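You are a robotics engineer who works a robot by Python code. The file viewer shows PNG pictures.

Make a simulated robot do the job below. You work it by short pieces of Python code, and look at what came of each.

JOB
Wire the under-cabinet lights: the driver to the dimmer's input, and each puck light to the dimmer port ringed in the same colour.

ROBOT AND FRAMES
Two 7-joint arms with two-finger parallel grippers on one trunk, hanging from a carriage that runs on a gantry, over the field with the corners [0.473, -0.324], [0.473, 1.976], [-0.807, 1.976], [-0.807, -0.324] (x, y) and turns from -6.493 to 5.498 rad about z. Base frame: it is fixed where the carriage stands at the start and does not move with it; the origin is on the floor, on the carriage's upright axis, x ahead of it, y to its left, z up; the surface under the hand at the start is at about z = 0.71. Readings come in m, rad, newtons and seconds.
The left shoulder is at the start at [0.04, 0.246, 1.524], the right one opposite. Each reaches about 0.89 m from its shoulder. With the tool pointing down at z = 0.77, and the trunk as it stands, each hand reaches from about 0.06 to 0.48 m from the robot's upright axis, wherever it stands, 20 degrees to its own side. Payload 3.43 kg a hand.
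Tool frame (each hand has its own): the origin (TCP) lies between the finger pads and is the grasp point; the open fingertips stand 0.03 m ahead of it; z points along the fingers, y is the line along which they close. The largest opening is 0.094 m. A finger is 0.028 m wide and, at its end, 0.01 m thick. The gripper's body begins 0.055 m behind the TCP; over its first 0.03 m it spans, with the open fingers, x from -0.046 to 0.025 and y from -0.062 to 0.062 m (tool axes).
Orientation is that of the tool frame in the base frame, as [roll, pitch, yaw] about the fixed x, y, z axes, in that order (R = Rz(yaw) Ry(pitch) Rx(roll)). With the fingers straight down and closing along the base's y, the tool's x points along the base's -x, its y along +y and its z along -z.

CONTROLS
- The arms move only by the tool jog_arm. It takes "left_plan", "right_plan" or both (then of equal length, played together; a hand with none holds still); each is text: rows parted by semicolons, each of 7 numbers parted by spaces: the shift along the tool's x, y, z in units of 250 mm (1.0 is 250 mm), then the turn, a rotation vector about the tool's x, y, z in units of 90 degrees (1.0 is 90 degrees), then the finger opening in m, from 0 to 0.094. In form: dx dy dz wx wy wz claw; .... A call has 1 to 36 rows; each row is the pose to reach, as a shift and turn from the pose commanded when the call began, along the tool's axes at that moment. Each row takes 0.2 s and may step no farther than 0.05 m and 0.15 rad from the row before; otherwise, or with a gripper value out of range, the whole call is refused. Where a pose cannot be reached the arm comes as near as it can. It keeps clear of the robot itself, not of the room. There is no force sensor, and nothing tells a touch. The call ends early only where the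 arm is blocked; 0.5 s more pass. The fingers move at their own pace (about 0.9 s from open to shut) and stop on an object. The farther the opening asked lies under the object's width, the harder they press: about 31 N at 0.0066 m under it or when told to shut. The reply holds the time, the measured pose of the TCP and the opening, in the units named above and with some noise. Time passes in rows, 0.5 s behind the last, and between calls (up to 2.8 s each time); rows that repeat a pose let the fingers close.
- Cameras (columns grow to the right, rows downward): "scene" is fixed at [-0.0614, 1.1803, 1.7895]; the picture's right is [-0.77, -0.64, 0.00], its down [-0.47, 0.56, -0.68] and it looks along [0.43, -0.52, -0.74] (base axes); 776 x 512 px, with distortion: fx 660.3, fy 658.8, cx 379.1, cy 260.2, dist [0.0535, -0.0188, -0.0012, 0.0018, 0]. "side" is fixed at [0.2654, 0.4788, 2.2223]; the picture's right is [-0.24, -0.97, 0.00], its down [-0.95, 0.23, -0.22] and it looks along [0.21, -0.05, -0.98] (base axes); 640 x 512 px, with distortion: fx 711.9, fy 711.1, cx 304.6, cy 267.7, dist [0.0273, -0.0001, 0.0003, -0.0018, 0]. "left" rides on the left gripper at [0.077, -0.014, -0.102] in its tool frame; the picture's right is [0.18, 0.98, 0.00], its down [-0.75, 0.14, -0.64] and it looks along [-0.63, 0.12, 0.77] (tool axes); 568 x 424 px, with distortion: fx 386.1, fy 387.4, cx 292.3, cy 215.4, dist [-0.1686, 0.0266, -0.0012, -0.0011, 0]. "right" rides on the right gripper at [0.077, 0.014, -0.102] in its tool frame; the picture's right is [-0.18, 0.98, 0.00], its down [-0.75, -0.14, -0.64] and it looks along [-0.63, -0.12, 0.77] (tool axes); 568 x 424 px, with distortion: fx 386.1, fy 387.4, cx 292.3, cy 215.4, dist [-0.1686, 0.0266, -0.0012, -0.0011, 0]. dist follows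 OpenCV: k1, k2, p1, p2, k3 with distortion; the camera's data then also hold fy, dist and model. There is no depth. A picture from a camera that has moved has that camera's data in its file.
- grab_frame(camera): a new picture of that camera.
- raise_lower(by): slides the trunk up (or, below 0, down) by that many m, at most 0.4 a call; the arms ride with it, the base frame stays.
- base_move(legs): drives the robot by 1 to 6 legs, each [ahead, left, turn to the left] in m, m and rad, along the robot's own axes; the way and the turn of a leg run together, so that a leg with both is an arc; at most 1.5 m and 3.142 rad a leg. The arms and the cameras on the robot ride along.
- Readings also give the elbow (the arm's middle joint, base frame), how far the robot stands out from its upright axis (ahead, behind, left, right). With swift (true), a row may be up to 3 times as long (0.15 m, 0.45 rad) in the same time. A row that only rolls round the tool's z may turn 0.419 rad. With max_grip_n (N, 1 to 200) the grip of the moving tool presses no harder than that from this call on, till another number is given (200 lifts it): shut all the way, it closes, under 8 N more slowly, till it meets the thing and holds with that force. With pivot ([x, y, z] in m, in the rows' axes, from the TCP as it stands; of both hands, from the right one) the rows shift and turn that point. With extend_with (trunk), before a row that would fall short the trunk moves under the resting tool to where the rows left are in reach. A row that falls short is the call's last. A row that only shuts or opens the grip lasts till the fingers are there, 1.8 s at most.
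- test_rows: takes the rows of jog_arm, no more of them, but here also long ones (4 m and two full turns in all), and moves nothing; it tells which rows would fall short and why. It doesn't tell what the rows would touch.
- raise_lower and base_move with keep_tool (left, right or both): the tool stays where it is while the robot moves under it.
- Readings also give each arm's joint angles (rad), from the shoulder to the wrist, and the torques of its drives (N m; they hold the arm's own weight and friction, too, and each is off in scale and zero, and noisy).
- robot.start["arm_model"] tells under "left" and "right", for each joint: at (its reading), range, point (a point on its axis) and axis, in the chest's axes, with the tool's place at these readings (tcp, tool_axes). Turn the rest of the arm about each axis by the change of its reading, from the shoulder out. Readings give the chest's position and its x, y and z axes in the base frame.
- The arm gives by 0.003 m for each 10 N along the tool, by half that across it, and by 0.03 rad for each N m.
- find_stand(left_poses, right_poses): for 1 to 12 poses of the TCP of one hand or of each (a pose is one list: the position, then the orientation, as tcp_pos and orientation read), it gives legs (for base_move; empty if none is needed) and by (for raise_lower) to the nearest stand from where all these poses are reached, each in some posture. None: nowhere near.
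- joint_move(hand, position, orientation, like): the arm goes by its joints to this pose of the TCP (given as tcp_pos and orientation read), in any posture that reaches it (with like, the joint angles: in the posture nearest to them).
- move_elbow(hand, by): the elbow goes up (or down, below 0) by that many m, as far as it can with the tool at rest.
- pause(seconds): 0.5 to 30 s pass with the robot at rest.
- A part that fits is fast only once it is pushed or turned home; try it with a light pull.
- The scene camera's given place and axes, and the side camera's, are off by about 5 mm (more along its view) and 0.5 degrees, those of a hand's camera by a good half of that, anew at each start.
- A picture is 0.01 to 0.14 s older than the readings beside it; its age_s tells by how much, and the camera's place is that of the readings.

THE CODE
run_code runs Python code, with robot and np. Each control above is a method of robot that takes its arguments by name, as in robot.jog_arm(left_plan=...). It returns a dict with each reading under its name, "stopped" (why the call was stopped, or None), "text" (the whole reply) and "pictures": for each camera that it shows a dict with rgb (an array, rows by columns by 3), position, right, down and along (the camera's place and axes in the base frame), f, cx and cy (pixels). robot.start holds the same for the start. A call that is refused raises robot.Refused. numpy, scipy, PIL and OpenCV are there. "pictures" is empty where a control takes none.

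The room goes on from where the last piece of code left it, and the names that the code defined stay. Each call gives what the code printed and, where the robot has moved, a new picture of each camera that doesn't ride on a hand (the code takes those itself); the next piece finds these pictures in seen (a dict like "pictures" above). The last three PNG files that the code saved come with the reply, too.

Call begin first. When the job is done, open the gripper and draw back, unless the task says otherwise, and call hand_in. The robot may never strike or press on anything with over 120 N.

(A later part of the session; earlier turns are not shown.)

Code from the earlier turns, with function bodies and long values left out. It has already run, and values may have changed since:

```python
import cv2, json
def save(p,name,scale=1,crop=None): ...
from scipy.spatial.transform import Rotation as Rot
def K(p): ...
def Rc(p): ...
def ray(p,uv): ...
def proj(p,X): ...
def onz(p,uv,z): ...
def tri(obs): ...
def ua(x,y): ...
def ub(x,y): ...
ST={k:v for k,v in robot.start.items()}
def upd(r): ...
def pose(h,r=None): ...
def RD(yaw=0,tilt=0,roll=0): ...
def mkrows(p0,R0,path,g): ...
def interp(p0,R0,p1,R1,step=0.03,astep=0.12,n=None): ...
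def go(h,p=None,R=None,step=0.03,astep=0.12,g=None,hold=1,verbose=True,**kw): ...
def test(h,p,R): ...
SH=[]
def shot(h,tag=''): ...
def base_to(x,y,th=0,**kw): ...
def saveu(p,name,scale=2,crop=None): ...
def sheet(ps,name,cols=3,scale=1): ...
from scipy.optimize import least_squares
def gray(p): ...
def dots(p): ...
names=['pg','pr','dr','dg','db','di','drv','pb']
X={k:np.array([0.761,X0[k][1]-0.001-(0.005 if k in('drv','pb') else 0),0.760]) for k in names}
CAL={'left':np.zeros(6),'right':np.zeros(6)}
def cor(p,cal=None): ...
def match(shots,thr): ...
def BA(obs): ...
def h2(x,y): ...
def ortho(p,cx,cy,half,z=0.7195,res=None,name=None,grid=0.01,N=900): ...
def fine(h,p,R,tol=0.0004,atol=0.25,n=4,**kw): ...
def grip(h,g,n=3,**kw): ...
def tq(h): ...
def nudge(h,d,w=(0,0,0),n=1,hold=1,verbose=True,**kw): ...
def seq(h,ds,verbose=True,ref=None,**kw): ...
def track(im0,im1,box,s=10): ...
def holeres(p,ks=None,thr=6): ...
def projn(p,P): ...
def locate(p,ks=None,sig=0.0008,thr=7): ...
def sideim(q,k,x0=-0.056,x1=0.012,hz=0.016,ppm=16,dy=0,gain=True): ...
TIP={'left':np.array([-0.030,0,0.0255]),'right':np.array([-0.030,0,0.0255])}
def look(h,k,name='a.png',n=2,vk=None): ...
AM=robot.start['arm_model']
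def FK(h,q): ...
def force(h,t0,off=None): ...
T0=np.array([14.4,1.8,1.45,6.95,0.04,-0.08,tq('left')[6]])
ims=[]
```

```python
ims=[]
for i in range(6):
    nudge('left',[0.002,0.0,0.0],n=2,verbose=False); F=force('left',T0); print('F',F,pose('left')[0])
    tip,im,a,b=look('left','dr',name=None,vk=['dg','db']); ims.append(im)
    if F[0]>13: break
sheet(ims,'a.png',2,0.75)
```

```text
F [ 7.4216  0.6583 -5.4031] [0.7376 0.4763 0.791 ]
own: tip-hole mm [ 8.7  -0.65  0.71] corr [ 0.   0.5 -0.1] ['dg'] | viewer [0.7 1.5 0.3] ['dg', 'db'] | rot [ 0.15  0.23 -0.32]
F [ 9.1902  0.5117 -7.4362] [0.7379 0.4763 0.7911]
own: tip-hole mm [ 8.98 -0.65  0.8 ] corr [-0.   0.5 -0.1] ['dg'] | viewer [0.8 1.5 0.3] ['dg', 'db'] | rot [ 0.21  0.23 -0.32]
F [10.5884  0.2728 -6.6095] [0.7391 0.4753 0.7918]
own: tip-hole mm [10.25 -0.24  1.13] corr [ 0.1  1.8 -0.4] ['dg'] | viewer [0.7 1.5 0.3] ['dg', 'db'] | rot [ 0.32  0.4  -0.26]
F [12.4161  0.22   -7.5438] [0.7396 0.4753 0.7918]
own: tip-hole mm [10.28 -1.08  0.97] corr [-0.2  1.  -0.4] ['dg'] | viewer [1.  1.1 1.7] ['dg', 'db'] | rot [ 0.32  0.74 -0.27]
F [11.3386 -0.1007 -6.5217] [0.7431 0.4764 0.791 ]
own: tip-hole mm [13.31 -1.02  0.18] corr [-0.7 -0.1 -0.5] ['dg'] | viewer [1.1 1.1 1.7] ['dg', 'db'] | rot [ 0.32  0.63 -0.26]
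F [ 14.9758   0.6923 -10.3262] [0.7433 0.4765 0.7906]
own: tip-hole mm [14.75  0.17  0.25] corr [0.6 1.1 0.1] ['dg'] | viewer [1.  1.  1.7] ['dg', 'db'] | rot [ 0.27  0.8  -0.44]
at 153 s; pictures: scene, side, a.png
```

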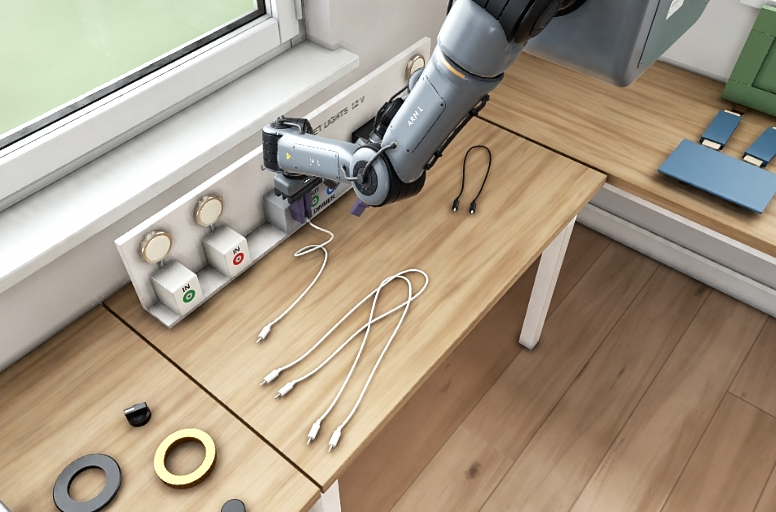

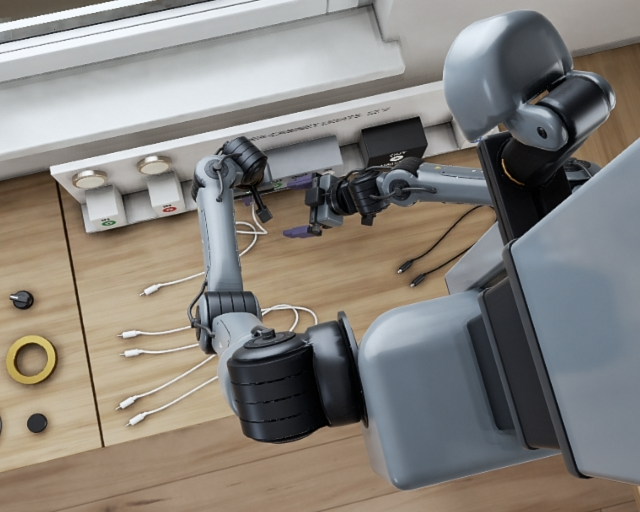

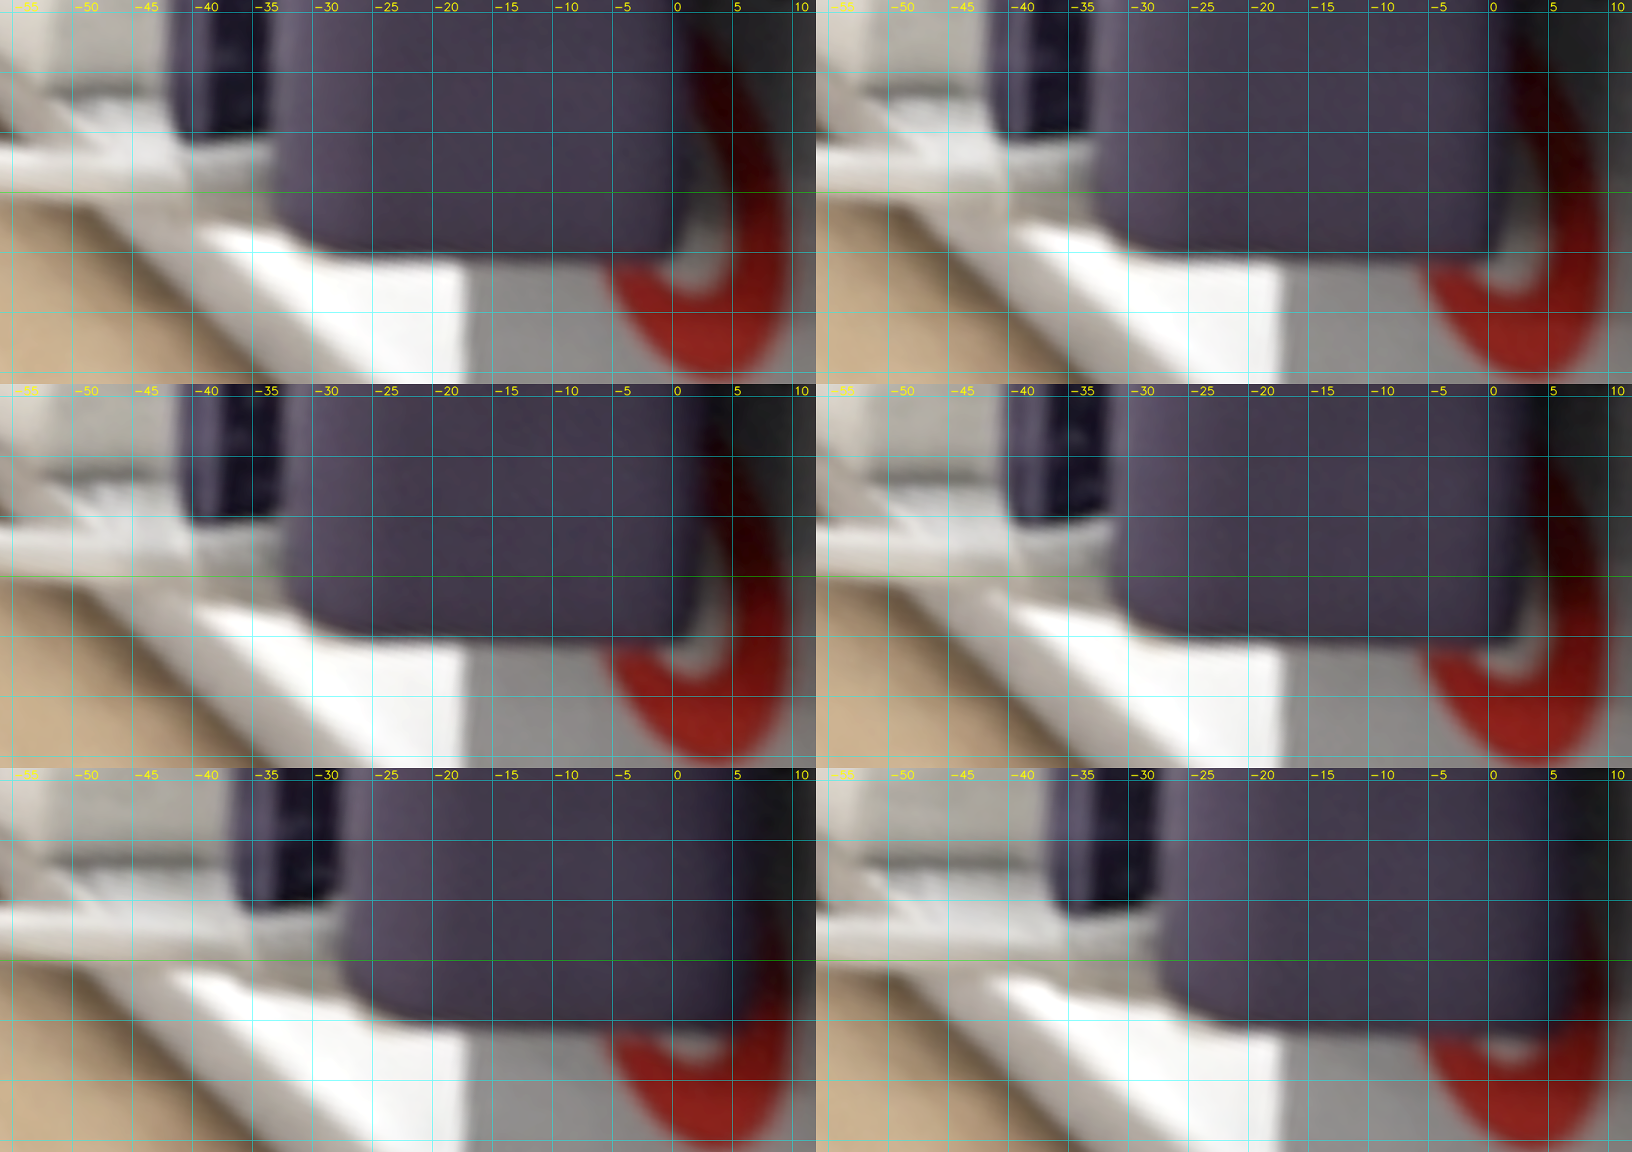

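```python
print(tq('left')-T0)
ims=[]
for i in range(8):
    nudge('left',[-0.002,0.0,0.0],n=2,verbose=False); F=force('left',T0); print('F',F,pose('left')[0],tq('left')-T0)
    tip,im,a,b=look('left','dr',name=None,vk=['dg','db']); ims.append(im)
    if F[0]<-1.2: break
sheet(ims[-2:],'a.png',1)
```

```text
[6.17 0.5  1.43 0.6  1.91 1.47 0.01]
F [12.335   0.4408 -7.5693] [0.7433 0.4765 0.7906] [5.55 0.85 1.02 0.95 1.57 1.26 0.01]
own: tip-hole mm [14.7   0.12  0.23] corr [0.6 1.1 0.1] ['dg'] | viewer [1.  1.1 1.6] ['dg', 'db'] | rot [ 0.27  0.8  -0.44]
F [ 8.3173  0.4515 -4.5273] [0.7432 0.4764 0.7905] [4.45 0.96 0.67 0.7  1.11 0.77 0.01]
own: tip-hole mm [14.64  0.75  0.02] corr [ 0.5  1.7 -0.1] ['dg'] | viewer [-0.8  1.2 -0.3] ['dg', 'db'] | rot [ 0.21  0.57 -0.21]
F [ 3.3846  1.1067 -0.468 ] [0.7443 0.4762 0.7912] [2.14 1.44 0.93 0.52 0.5  0.23 0.04]
own: tip-hole mm [15.4  -0.9   0.93] corr [ 0.1  0.3 -0. ] ['dg'] | viewer [0.8 0.9 0.3] ['dg', 'db'] | rot [ 0.03  0.4  -0.09]
F [-0.8858  1.2759  0.2629] [0.7442 0.4762 0.7911] [ 0.54  1.34  0.04 -0.63 -0.02 -0.32  0.05]
own: tip-hole mm [15.27  0.07  0.56] corr [-0.   1.3 -0.4] ['dg'] | viewer [0.6 0.8 0.1] ['dg', 'db'] | rot [ 0.09  0.17 -0.21]
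F [-4.9724  0.7999  3.5938] [0.744  0.4762 0.791 ] [-1.42  0.76 -0.23 -0.46 -0.58 -0.62  0.02]
own: tip-hole mm [15.71  0.65  0.83] corr [ 0.4  1.8 -0.2] ['dg'] | viewer [ 0.4  0.9 -0.1] ['dg', 'db'] | rot [ 0.09 -0.17 -0.09]
at 157 s; pictures: scene, side, a.png
```

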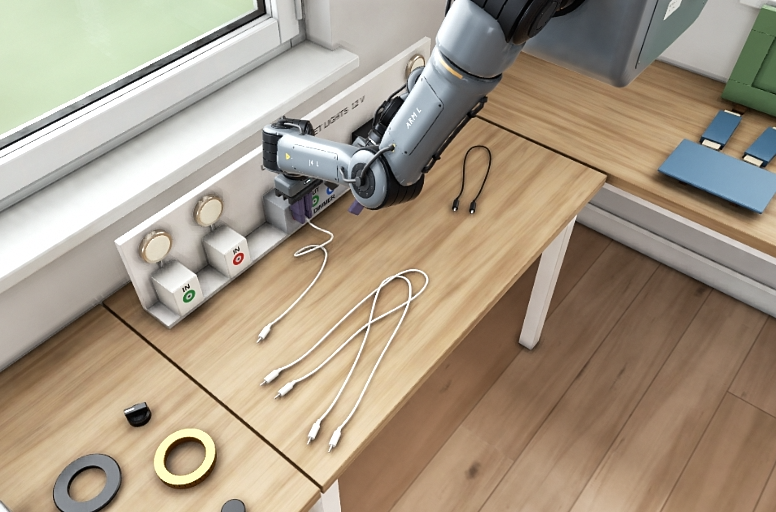

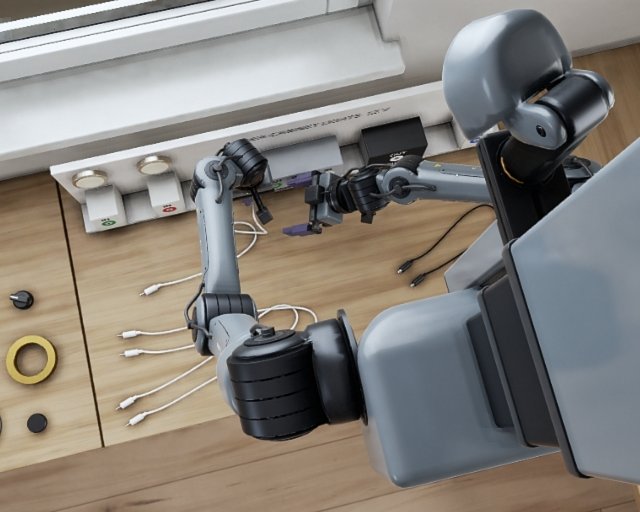

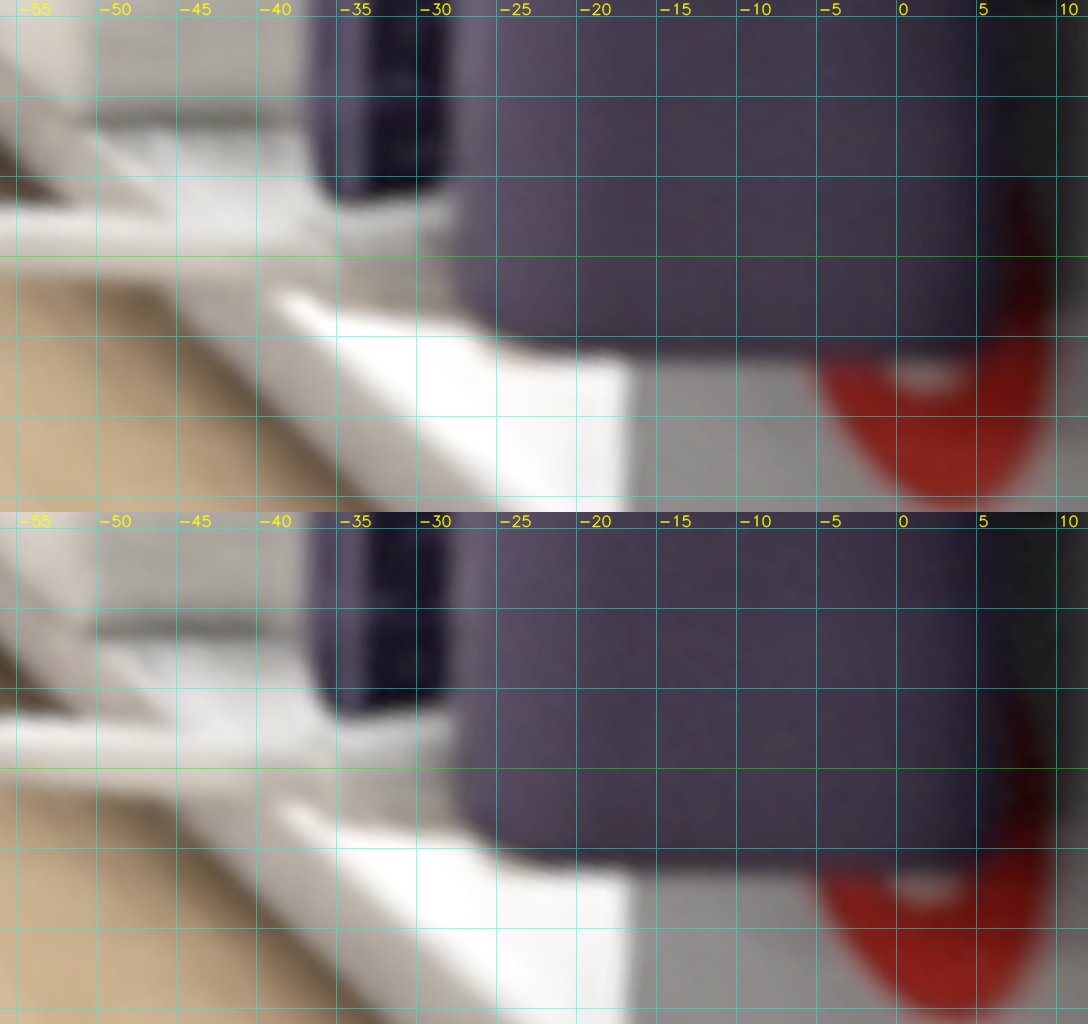

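```python
nudge('left',[0.006,0,0],n=3,verbose=False); print(force('left',T0))
nudge('left',[-0.0035,0,0],n=2,verbose=False); print(force('left',T0))
grip('left',0.034)
nudge('left',[-0.004,0,0.0],n=1)
nudge('left',[-0.004,0,0.05],n=5)
tip,im,a,b=look('left','dr',vk=['dg','db']); saveu(b,'b.png',2); save(a,'c.png',2)
```

```text
[ 6.339   1.694  -2.7591]
[ 2.8133  1.2606 -2.1143]
left opening 0.0337 [0.7444 0.4771 0.7893]
cmd [-4.  0.  0.] got [-4.6 -1.6  1.4] rot [0. 0. 0.] at [0.7398 0.4755 0.7907] tq [15.58  2.03  1.38  6.55  0.06 -0.01]
cmd [-4.  0. 50.] got [-5.2 -0.9 51. ] rot [-0.11  0.   -0.06] at [0.7346 0.4746 0.8417] tq [15.34  1.92  0.29  6.99  0.15 -0.11]
own: tip-hole mm [ 5.03 -1.95 52.13] corr [-0.7  1.   0.5] ['pr', 'dg'] | viewer [1. 1. 1.] ['dg', 'db'] | rot [ 0.03  0.06 -0.32]
at 162 s; pictures: scene, side, a.png, b.png, c.png
```

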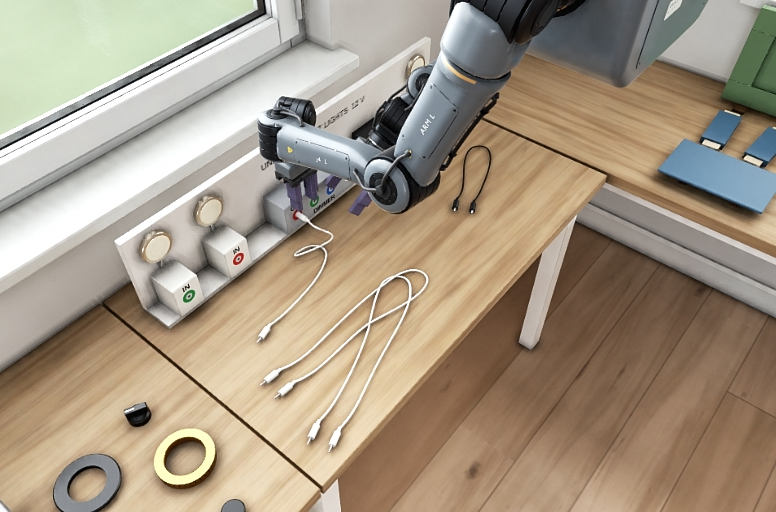

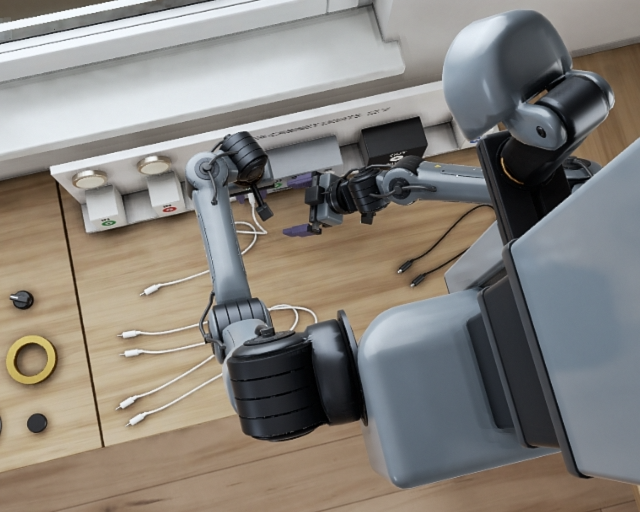

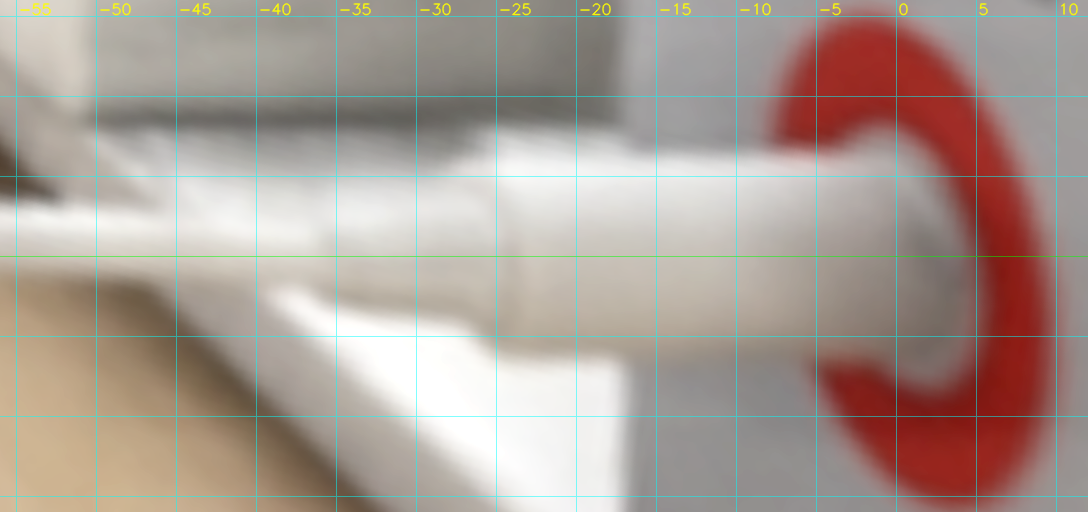

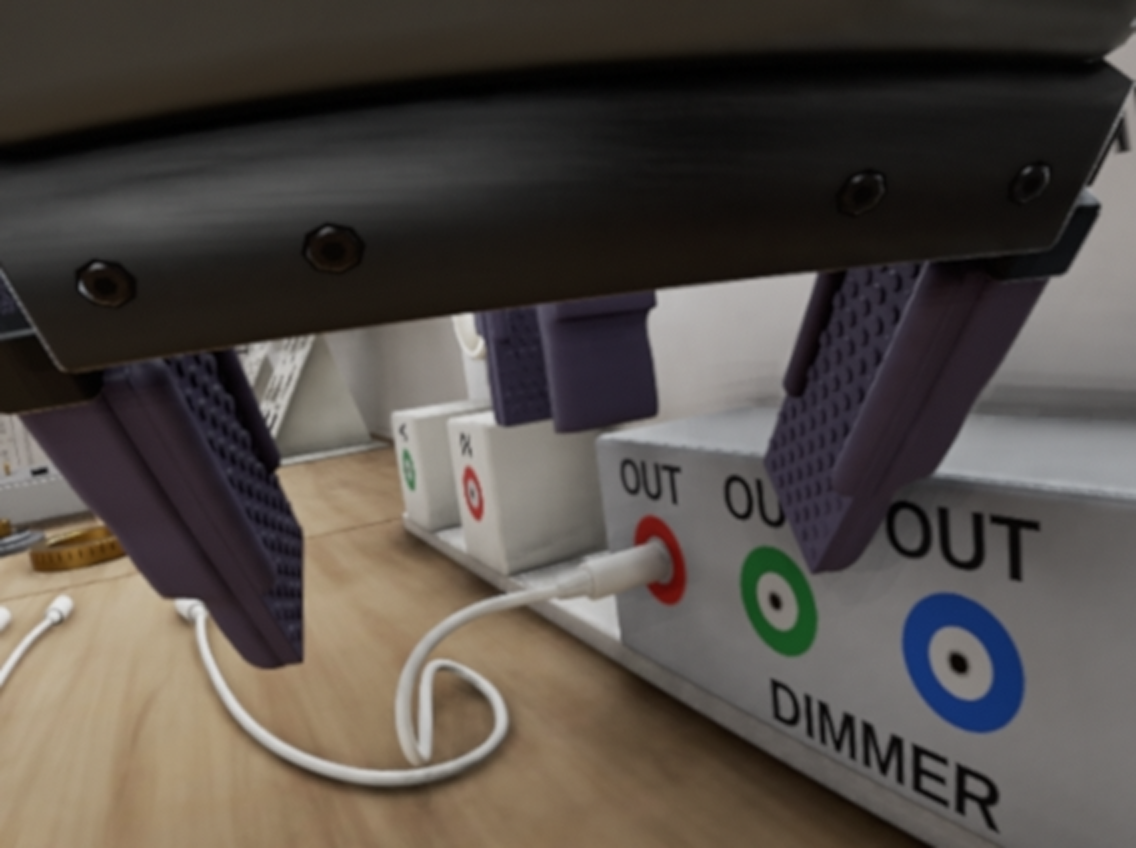

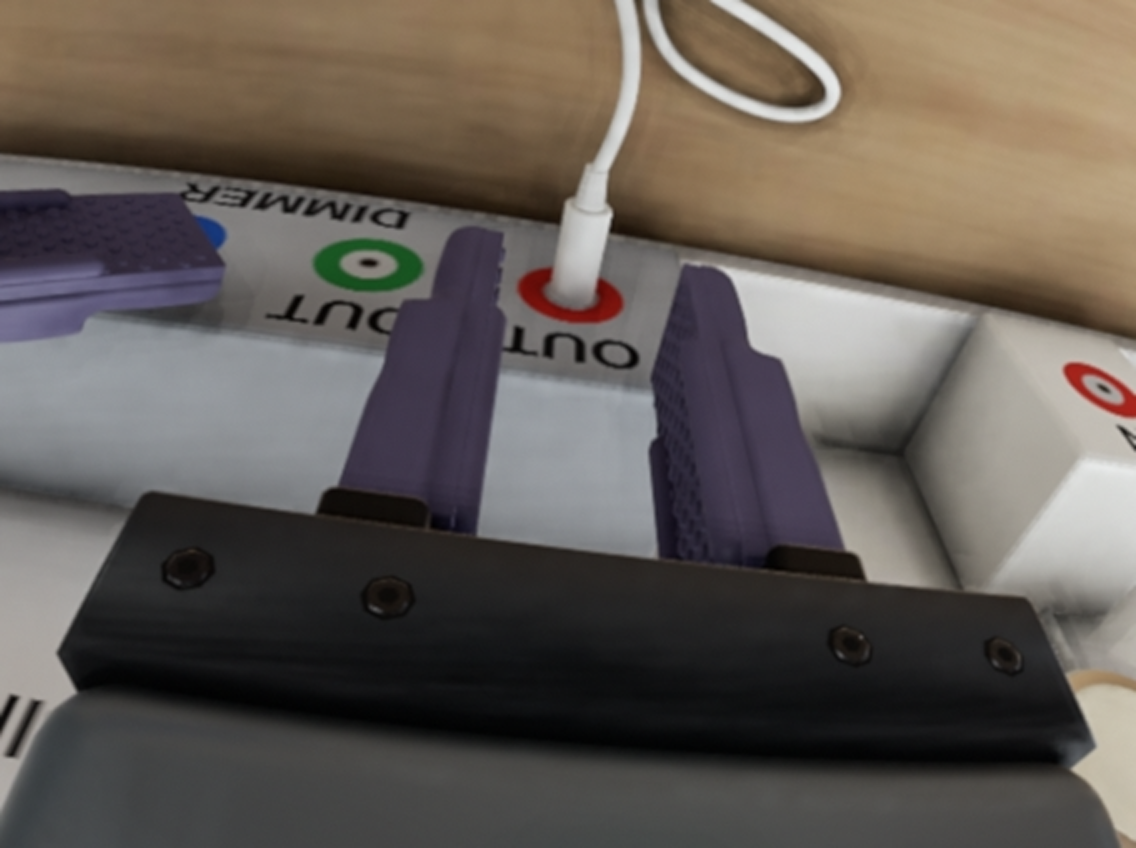

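```python
go('right',[0.62,0.27,0.88],RD(72,45))
go('left',[0.66,0.55,0.87],RD(20))
base_to(0.27,0.42)
go('left',[0.61,0.725,0.79],RD(104)); a=shot('left')
ortho(cor(a),0.61,0.73,0.045,z=0.7185,name='a.png')
# refined adjustment, with a small position error per view
def BA2(obs):
    ids=sorted(set(o[0] for o in obs)); ix={i:j for j,i in enumerate(ids)}; n0=12+3*len(names)
    def unpack(v): return {'left':v[:6],'right':v[6:12]},{k:v[12+3*i:15+3*i] for i,k in enumerate(names)},v[n0:].reshape(-1,3)
    def f(v):
        cal,XX,D=unpack(v); r=[]
        for i in ids:
            q=cor(SH[i],cal); q['position']=q['position']+D[ix[i]]
            oo=[o for o in obs if o[0]==i]
            u,vv=projn(q,np.array([XX[o[1]] for o in oo])); r+=list(((np.c_[u,vv]-np.array([o[2] for o in oo]))/0.2).ravel())
        zz=np.array([XX[k][2] for k in names])
        return np.r_[r,v[:3]/0.004,v[3:6]/0.008,v[6:9]/0.004,v[9:12]/0.008,D.ravel()/0.0007,(zz-zz.mean())/0.0003]
    v0=np.r_[CAL['left'],CAL['right'],np.ravel([X[k] for k in names]),np.zeros(3*len(ids))]
    s=least_squares(f,v0,loss='soft_l1',f_scale=2,x_scale=0.001)
    cal,XX,D=unpack(s.x); print('rms px',np.sqrt((s.fun[:2*len(obs)]**2).mean())*0.2,'D sd',D.std(0))
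    return cal,XX
obs=match(SH[:23],3); cal2,X2=BA2(obs); print(cal2)
for k in names: print(k,X2[k],np.round((X2[k]-X[k])*1e3,1))
```

```text
right at [0.6207 0.2708 0.8787] err mm [ 0.7  0.8 -1.3] deg 0.34 open 0.0937 q [0.607, 0.6, -1.527, 1.716, -0.291, -0.344, 0.73]
left at [0.6574 0.5485 0.8708] err mm [-2.6 -1.5  0.8] deg 0.45 open 0.0337 q [0.012, -0.08, 0.449, 1.628, -1.185, -1.655, 1.094]
base [0.2723, 0.4188, -0.004] [0.6604 0.7188 0.8705] [0.6233 0.441  0.879 ]
left at [0.6109 0.7249 0.7901] err mm [ 0.9 -0.1  0.1] deg 0.28 open 0.0337 q [-0.225, 0.033, 0.202, 1.604, -0.386, -1.37, 2.011]
rms px 0.07164809994748193 D sd [0.0006 0.0006 0.0005]
{'left': array([ 0.0022,  0.0001, -0.0055, -0.0066, -0.0022,  0.002 ]), 'right': array([ 0.0011,  0.0026,  0.0035, -0.0037,  0.0006,  0.0012])}
pg [0.7611 0.7828 0.7623] [ 4.3  2.  -2.4]
pr [0.7599 0.6521 0.7624] [ 2.2 -1.1 -1.3]
dr [0.76   0.4768 0.7621] [ 0.2 -0.6 -0.4]
dg [0.7599 0.4216 0.7621] [-0.  -0.4 -0.4]
db [0.7599 0.3665 0.7621] [ 0.2 -0.2 -0.5]
di [0.7598 0.3053 0.7621] [-0.2  0.  -0.3]
drv [0.7593 0.1511 0.7622] [-1.  -0.5 -0.1]
pb [ 0.7587 -0.0284  0.7623] [-0.7  0.8  0.6]
at 169 s; pictures: scene, side, a.png
```

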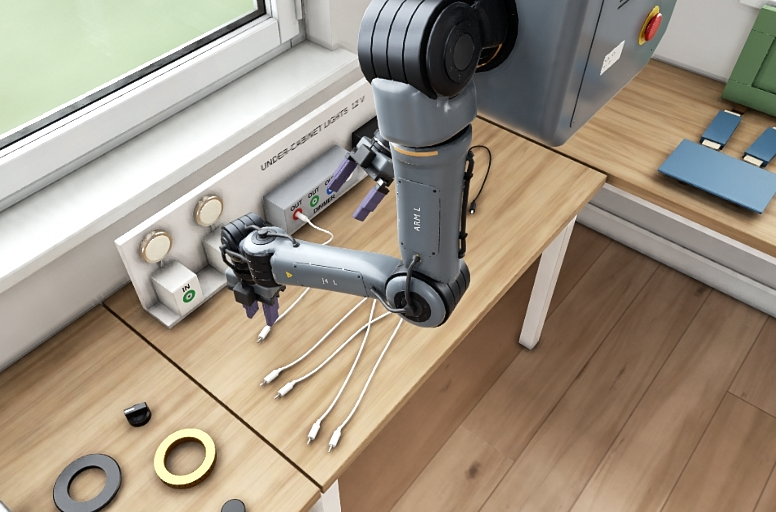

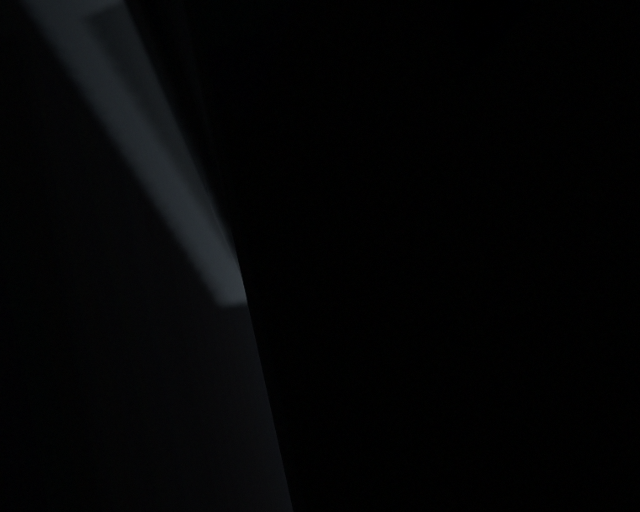

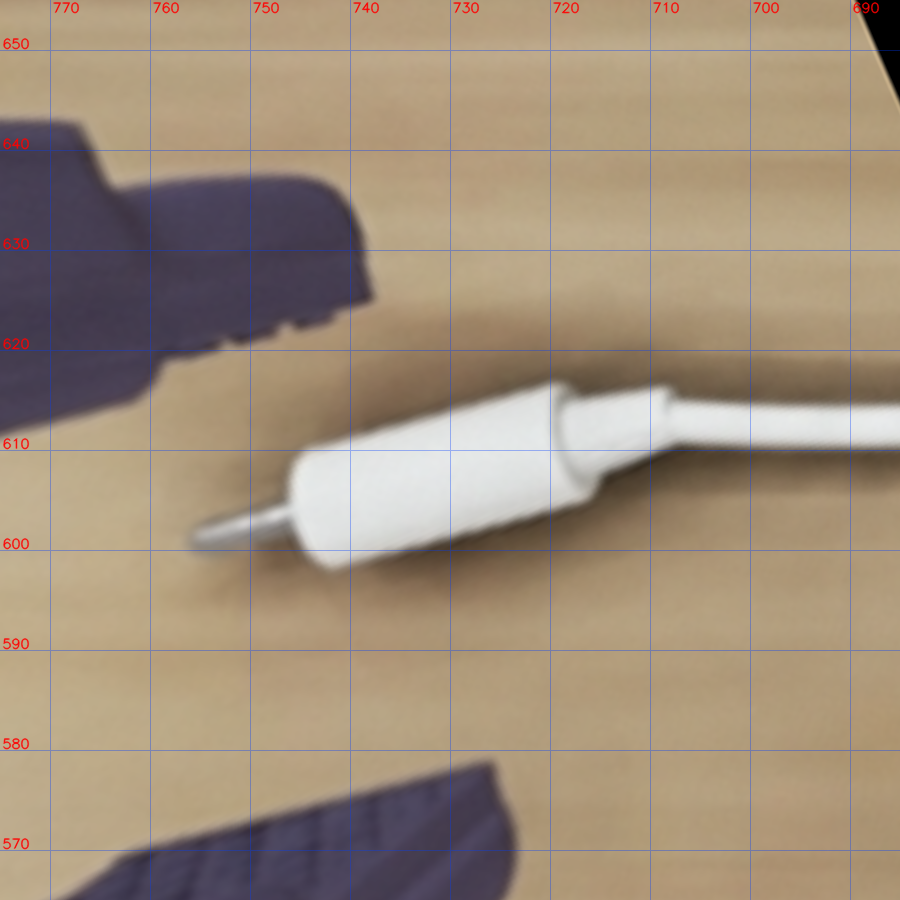

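```python
CAL.update(cal2); X.update(X2)
def hd(y): return np.array([np.cos(np.radians(y)),np.sin(np.radians(y)),0])
P=np.array([0.6018,0.7555,0])-0.032*hd(104); P[2]=0.748; R=RD(104)
go('left',P+[0,0,0.015],R,g=0.032); go('left',P,R,step=0.005)
t0=tq('left')
for i in range(8):
    nudge('left',[0,0,-0.001],verbose=False); F=force('left',t0,np.array([0,0,0.03])); print(pose('left')[0],F)
    if F[2]<-2: break
a=shot('left'); ortho(cor(a),0.61,0.73,0.045,z=0.7185,name='a.png')
```

```text
left at [0.608  0.7229 0.7646] err mm [-1.5 -1.6  1.6] deg 0.40 open 0.0317 q [-0.208, 0.056, 0.169, 1.508, -0.354, -1.302, 2.0]
left at [0.6106 0.7251 0.7475] err mm [ 1.1  0.6 -0.5] deg 0.28 open 0.0317 q [-0.19, 0.077, 0.141, 1.44, -0.319, -1.246, 2.0]
[0.6123 0.7253 0.7468] [-0.5911 -0.0533  1.3854]
[0.6112 0.7248 0.745 ] [ 0.0037  0.0164 -0.1679]
[0.6114 0.7255 0.7446] [ 0.026   0.1207 -0.5103]
[0.61   0.7246 0.743 ] [-0.3332 -0.0961  1.0966]
[0.6105 0.7246 0.74  ] [0.0405 0.0881 0.0017]
[0.6106 0.7246 0.74  ] [-0.3212 -0.1015  0.4938]
[0.6102 0.7237 0.7411] [-0.3551 -0.0946  1.0481]
[0.6102 0.7238 0.7407] [-0.1286 -0.7881 -2.0834]
at 177 s; pictures: scene, side, a.png
```

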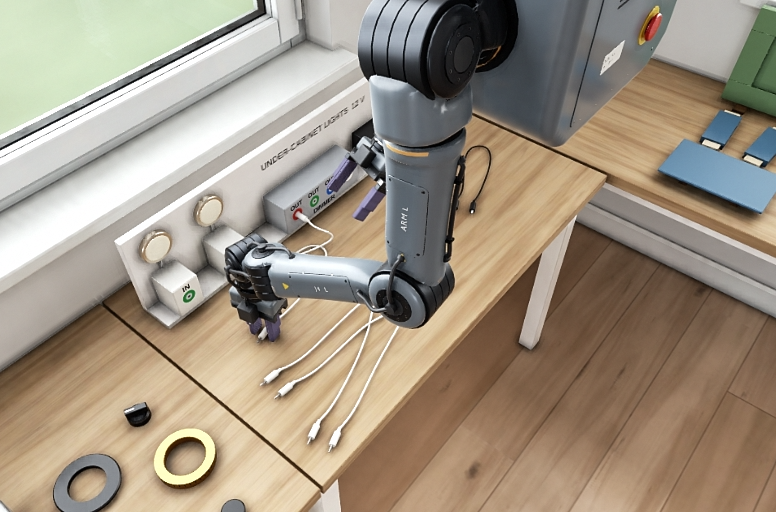

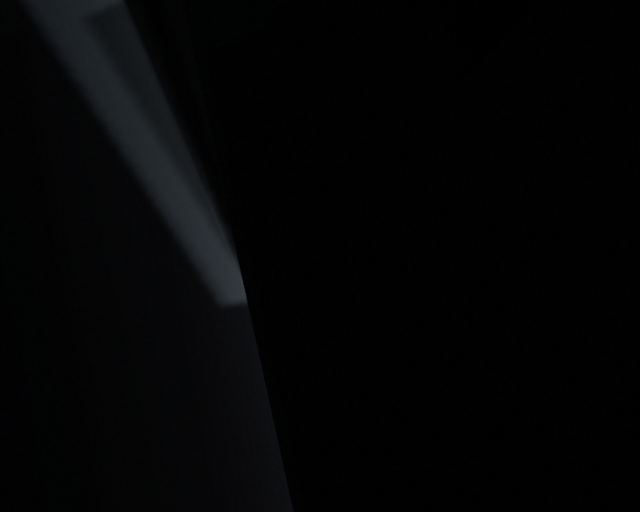

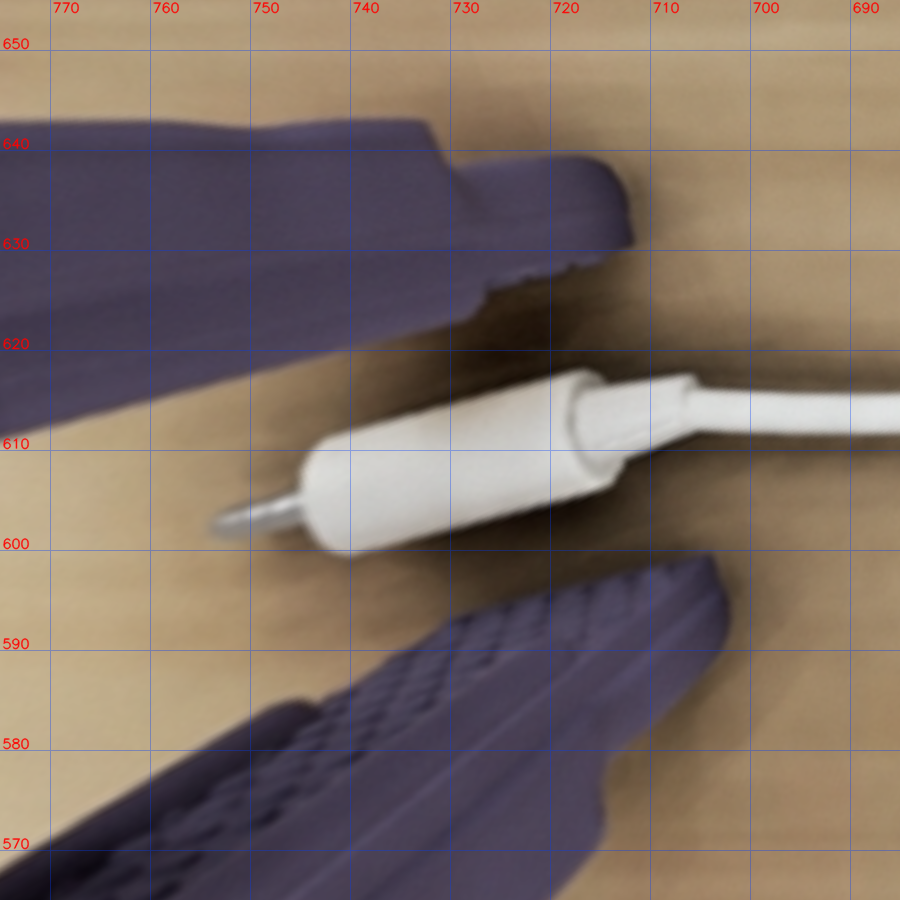

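```python
ZG=0.7425; ZP=0.7178
nudge('left',[0,0,0.0018])
grip('left',0.0)
TIP['left']=np.array([-0.031,0,0.0248])
go('left',P+[0,0,0.04],R,step=0.01)
go('left',[0.65,0.70,0.83],RD(55),step=0.015,astep=0.08)
go('left',[0.70,0.685,0.80],RD(0),step=0.015,astep=0.08)
a=shot('left');save(a,'a.png',2)
print(holeres(a))
def faceim(q,k,hy=0.045,z0=-0.045,z1=0.045,ppm=10,dx=0,mark=None):
    ys=np.arange(hy,-hy,-1e-3/ppm); zs=np.arange(z1,z0,-1e-3/ppm)
    ZZ,YY=np.meshgrid(zs,ys,indexing='ij'); P=X[k]+np.c_[np.full(YY.size,dx),YY.ravel(),ZZ.ravel()]
    u,v=projn(q,P)
    im=cv2.remap(q['rgb'],u.reshape(YY.shape).astype(np.float32),v.reshape(YY.shape).astype(np.float32),cv2.INTER_CUBIC)
    im=np.clip(255*(im/np.percentile(im,99))**0.8,0,255).astype(np.uint8); ov=im.copy()
    c=(int(hy*1e3*ppm),int(z1*1e3*ppm))
    for g in range(-40,41,10):
        cv2.line(ov,(c[0]-g*ppm,0),(c[0]-g*ppm,im.shape[0]),(0,255,255),1); cv2.line(ov,(0,c[1]-g*ppm),(im.shape[1],c[1]-g*ppm),(0,255,255),1)
        for I in(im,ov): cv2.putText(I,str(g),(c[0]-g*ppm+2,14),0,0.5,(255,255,0),1,cv2.LINE_AA)
    for r in(7.5,14): cv2.circle(ov,c,int(r*ppm),(255,255,0),1,cv2.LINE_AA)
    return cv2.addWeighted(ov,0.5,im,0.5,0)
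q,d,H=locate(a);print(d);save(faceim(q,'pr'),'b.png')
```

```text
cmd [0.  0.  1.8] got [-0.2 -0.1  0. ] rot [-0.08  0.1   0.  ] at [0.61   0.7237 0.7407] tq [ 6.89  2.61 -0.53  7.16  0.11  0.02]
left opening 0.0106 [0.6099 0.7235 0.741 ]
left at [0.6102 0.7261 0.7872] err mm [ 0.7  1.6 -0.8] deg 0.28 open 0.0106 q [-0.223, 0.028, 0.206, 1.593, -0.356, -1.367, 1.976]
left at [0.6519 0.7001 0.8297] err mm [ 1.9  0.1 -0.3] deg 0.50 open 0.0106 q [-0.084, 0.037, 0.223, 1.585, -0.836, -1.494, 1.576]
left at [0.6985 0.6852 0.7998] err mm [-1.5  0.2 -0.2] deg 0.23 open 0.0106 q [0.134, 0.262, -0.103, 1.281, -1.005, -1.246, 1.054]
{'pg': (array([438.0687, 267.6448]), array([ 1.658 , -2.6332]), array([ 1.7601, -2.2852])), 'pr': (array([204.146 , 237.5247]), array([-1.0204, -1.742 ]), array([-0.7354, -1.1685]))}
[ 0.0022  0.0003 -0.0005]
at 186 s; pictures: scene, side, a.png, b.png
```

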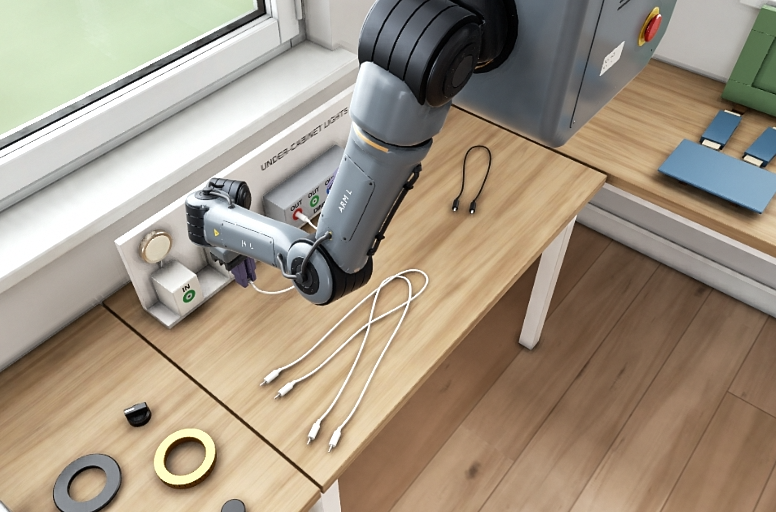

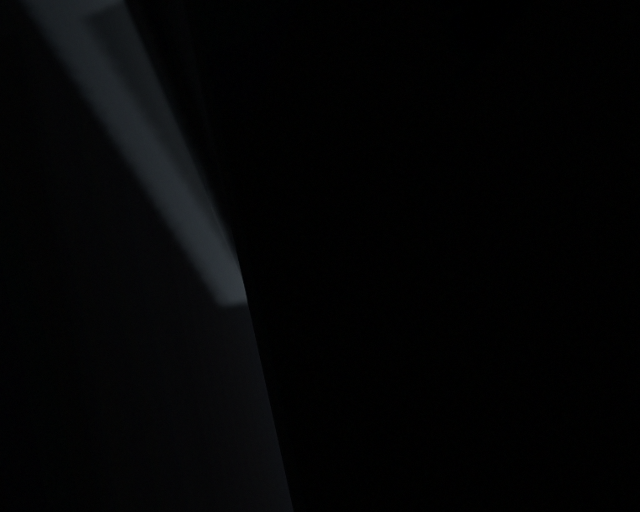

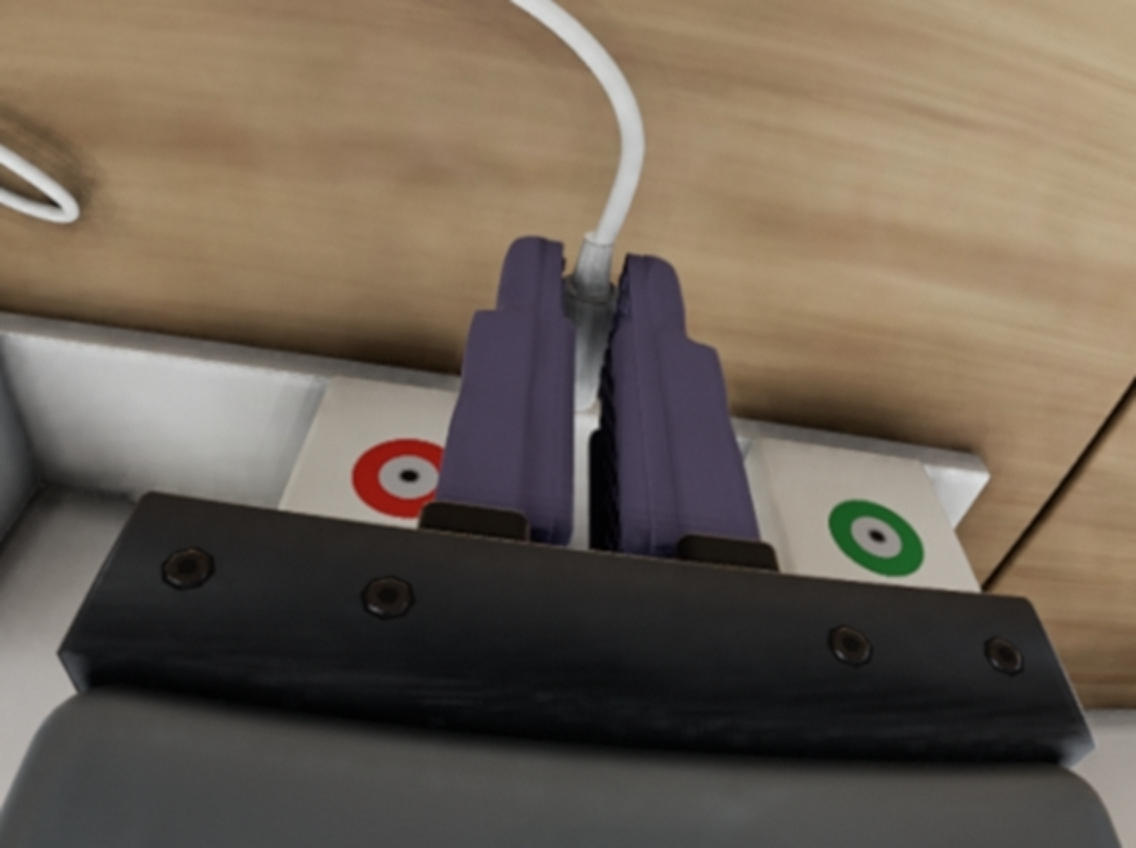

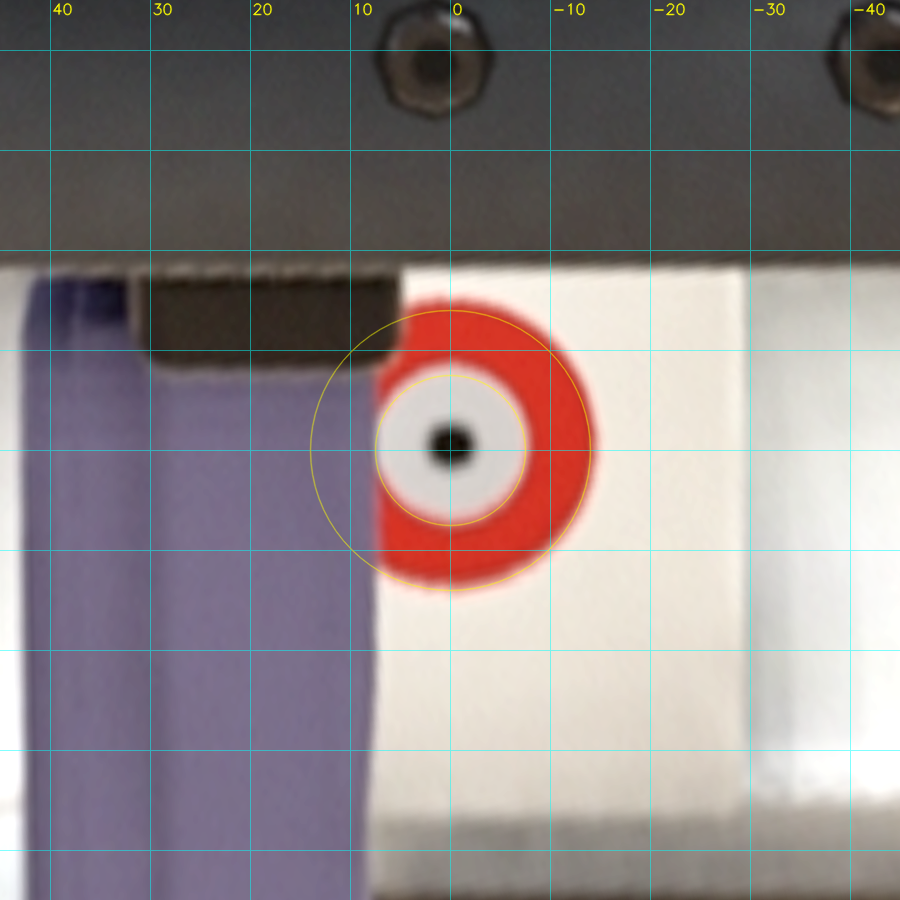

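```python
def refit(extra):
    for s in extra: s['dots']=dots(s); s['tag']='cal'
    shots=SH[:23]+[s for s in SH[23:] if s['tag']=='cal']
    obs=[o for o in match(shots,4) if not (o[0]>22 and o[1] in FULL)]
    c,x=BA2(obs); CAL.update(c); X.update(x); print(CAL); print({k:X[k] for k in names})
FULL={'dr'}
e=[a]
def viewer(h,k,side,dist=0.092,yawoff=18,dx=-0.078,dz=0.058,pre=True):
    # side=-1: stands on the right of the socket (lower y)
    p=X[k]+[dx,side*dist,dz]; R=RD(-side*(90-yawoff),45)
    if pre: go(h,p+[-0.02,side*0.04,0.04],R,g=0.094)
    go(h,p,R,step=0.015)
viewer('right','pr',-1)
e.append(shot('right')); refit(e)
def approach(h,k,gap=0.006):
    R=RD(0); go(h,X[k]-R@TIP[h]+[-gap-0.008,0,0],R,step=0.01); go(h,X[k]-R@TIP[h]+[-gap,0,0],R,step=0.004)
approach('left','pr')
def look2(h,k,vk=None,ok=None):
    o='right' if h=='left' else 'left'
    A_=[shot(h) for i in range(2)];B_=[shot(o) for i in range(2)]
    a=dict(A_[-1]);a['rgb']=np.mean([s['rgb'] for s in A_],0).astype(np.uint8)
    b=dict(B_[-1]);b['rgb']=np.mean([s['rgb'] for s in B_],0).astype(np.uint8)
    free=[n for n in names if n not in FULL]
    qa,d,H=locate(a,ok or [n for n in free if n!=k]); p1,R1=pose(h)
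    tip=p1+d+R1@TIP[h]-X[k]
    key=(k,tuple(np.round(b['position'],3)))
    if key not in VC:
        qb,db,Hb=locate(b,[k],sig=0.003)
        if k in Hb: VC[key]=db
        else: qb,db,Hb=locate(b,vk or free,thr=4); print('viewer: target dot not found',list(Hb))
    else: qb=cor(b); qb['position']=qb['position']+VC[key]; db=VC[key]
    print('own: tip-hole mm',np.round(tip*1e3,2),'corr',np.round(d*1e3,1),list(H),'| viewer',np.round(db*1e3,1),'| rot',np.round(np.degrees(Rot.from_matrix(R1@RD(0).T).as_rotvec()),2))
    im=sideim(qb,k); f=faceim(qa,k,hy=0.034,z0=-0.02,z1=0.016,ppm=16)
    w=min(im.shape[1],f.shape[1]); out=np.vstack([im[:,:w],f[:,:w]]); save(out,'a.png')
    return tip,im,a,b
VC={}
tip,im,a,b=look2('left','pr'); saveu(b,'b.png',2)
```

```text
right at [0.6639 0.5191 0.86  ] err mm [ 2.  -1.  -0.4] deg 0.34 open 0.0937 q [0.634, 0.337, -1.499, 1.435, -0.333, -0.326, 0.733]
right at [0.6797 0.5595 0.82  ] err mm [-2.2 -0.6 -0.4] deg 0.21 open 0.0937 q [0.632, 0.148, -1.536, 1.134, -0.278, -0.215, 0.693]
rms px 0.07464955844397458 D sd [0.0006 0.0006 0.0005]
{'left': array([ 0.0011,  0.0004, -0.0055, -0.0066, -0.0003,  0.0013]), 'right': array([ 0.0009,  0.0035,  0.0035, -0.0035,  0.0012,  0.0003])}
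{'pg': array([0.7591, 0.7816, 0.7631]), 'pr': array([0.7592, 0.6514, 0.7631]), 'dr': array([0.7597, 0.4762, 0.7628]), 'dg': array([0.7597, 0.4212, 0.7628]), 'db': array([0.7597, 0.3661, 0.7628]), 'di': array([0.7597, 0.3051, 0.7629]), 'drv': array([0.7596, 0.151 , 0.7629]), 'pb': array([ 0.7592, -0.0287,  0.763 ])}
left at [0.7161 0.6517 0.7874] err mm [ 1.9  0.3 -0.5] deg 0.43 open 0.0106 q [0.195, 0.239, -0.22, 1.201, -0.876, -1.22, 1.028]
left at [0.721  0.6526 0.7888] err mm [-1.2  1.2  0.9] deg 0.18 open 0.0106 q [0.215, 0.232, -0.211, 1.173, -0.883, -1.222, 1.021]
own: tip-hole mm [-7.76  1.9   1.08] corr [-0.5  0.7  0.2] ['pg'] | viewer [-0.2  0.3  0.4] | rot [-0.03  0.17  0.03]
at 190 s; pictures: scene, side, a.png, b.png
```

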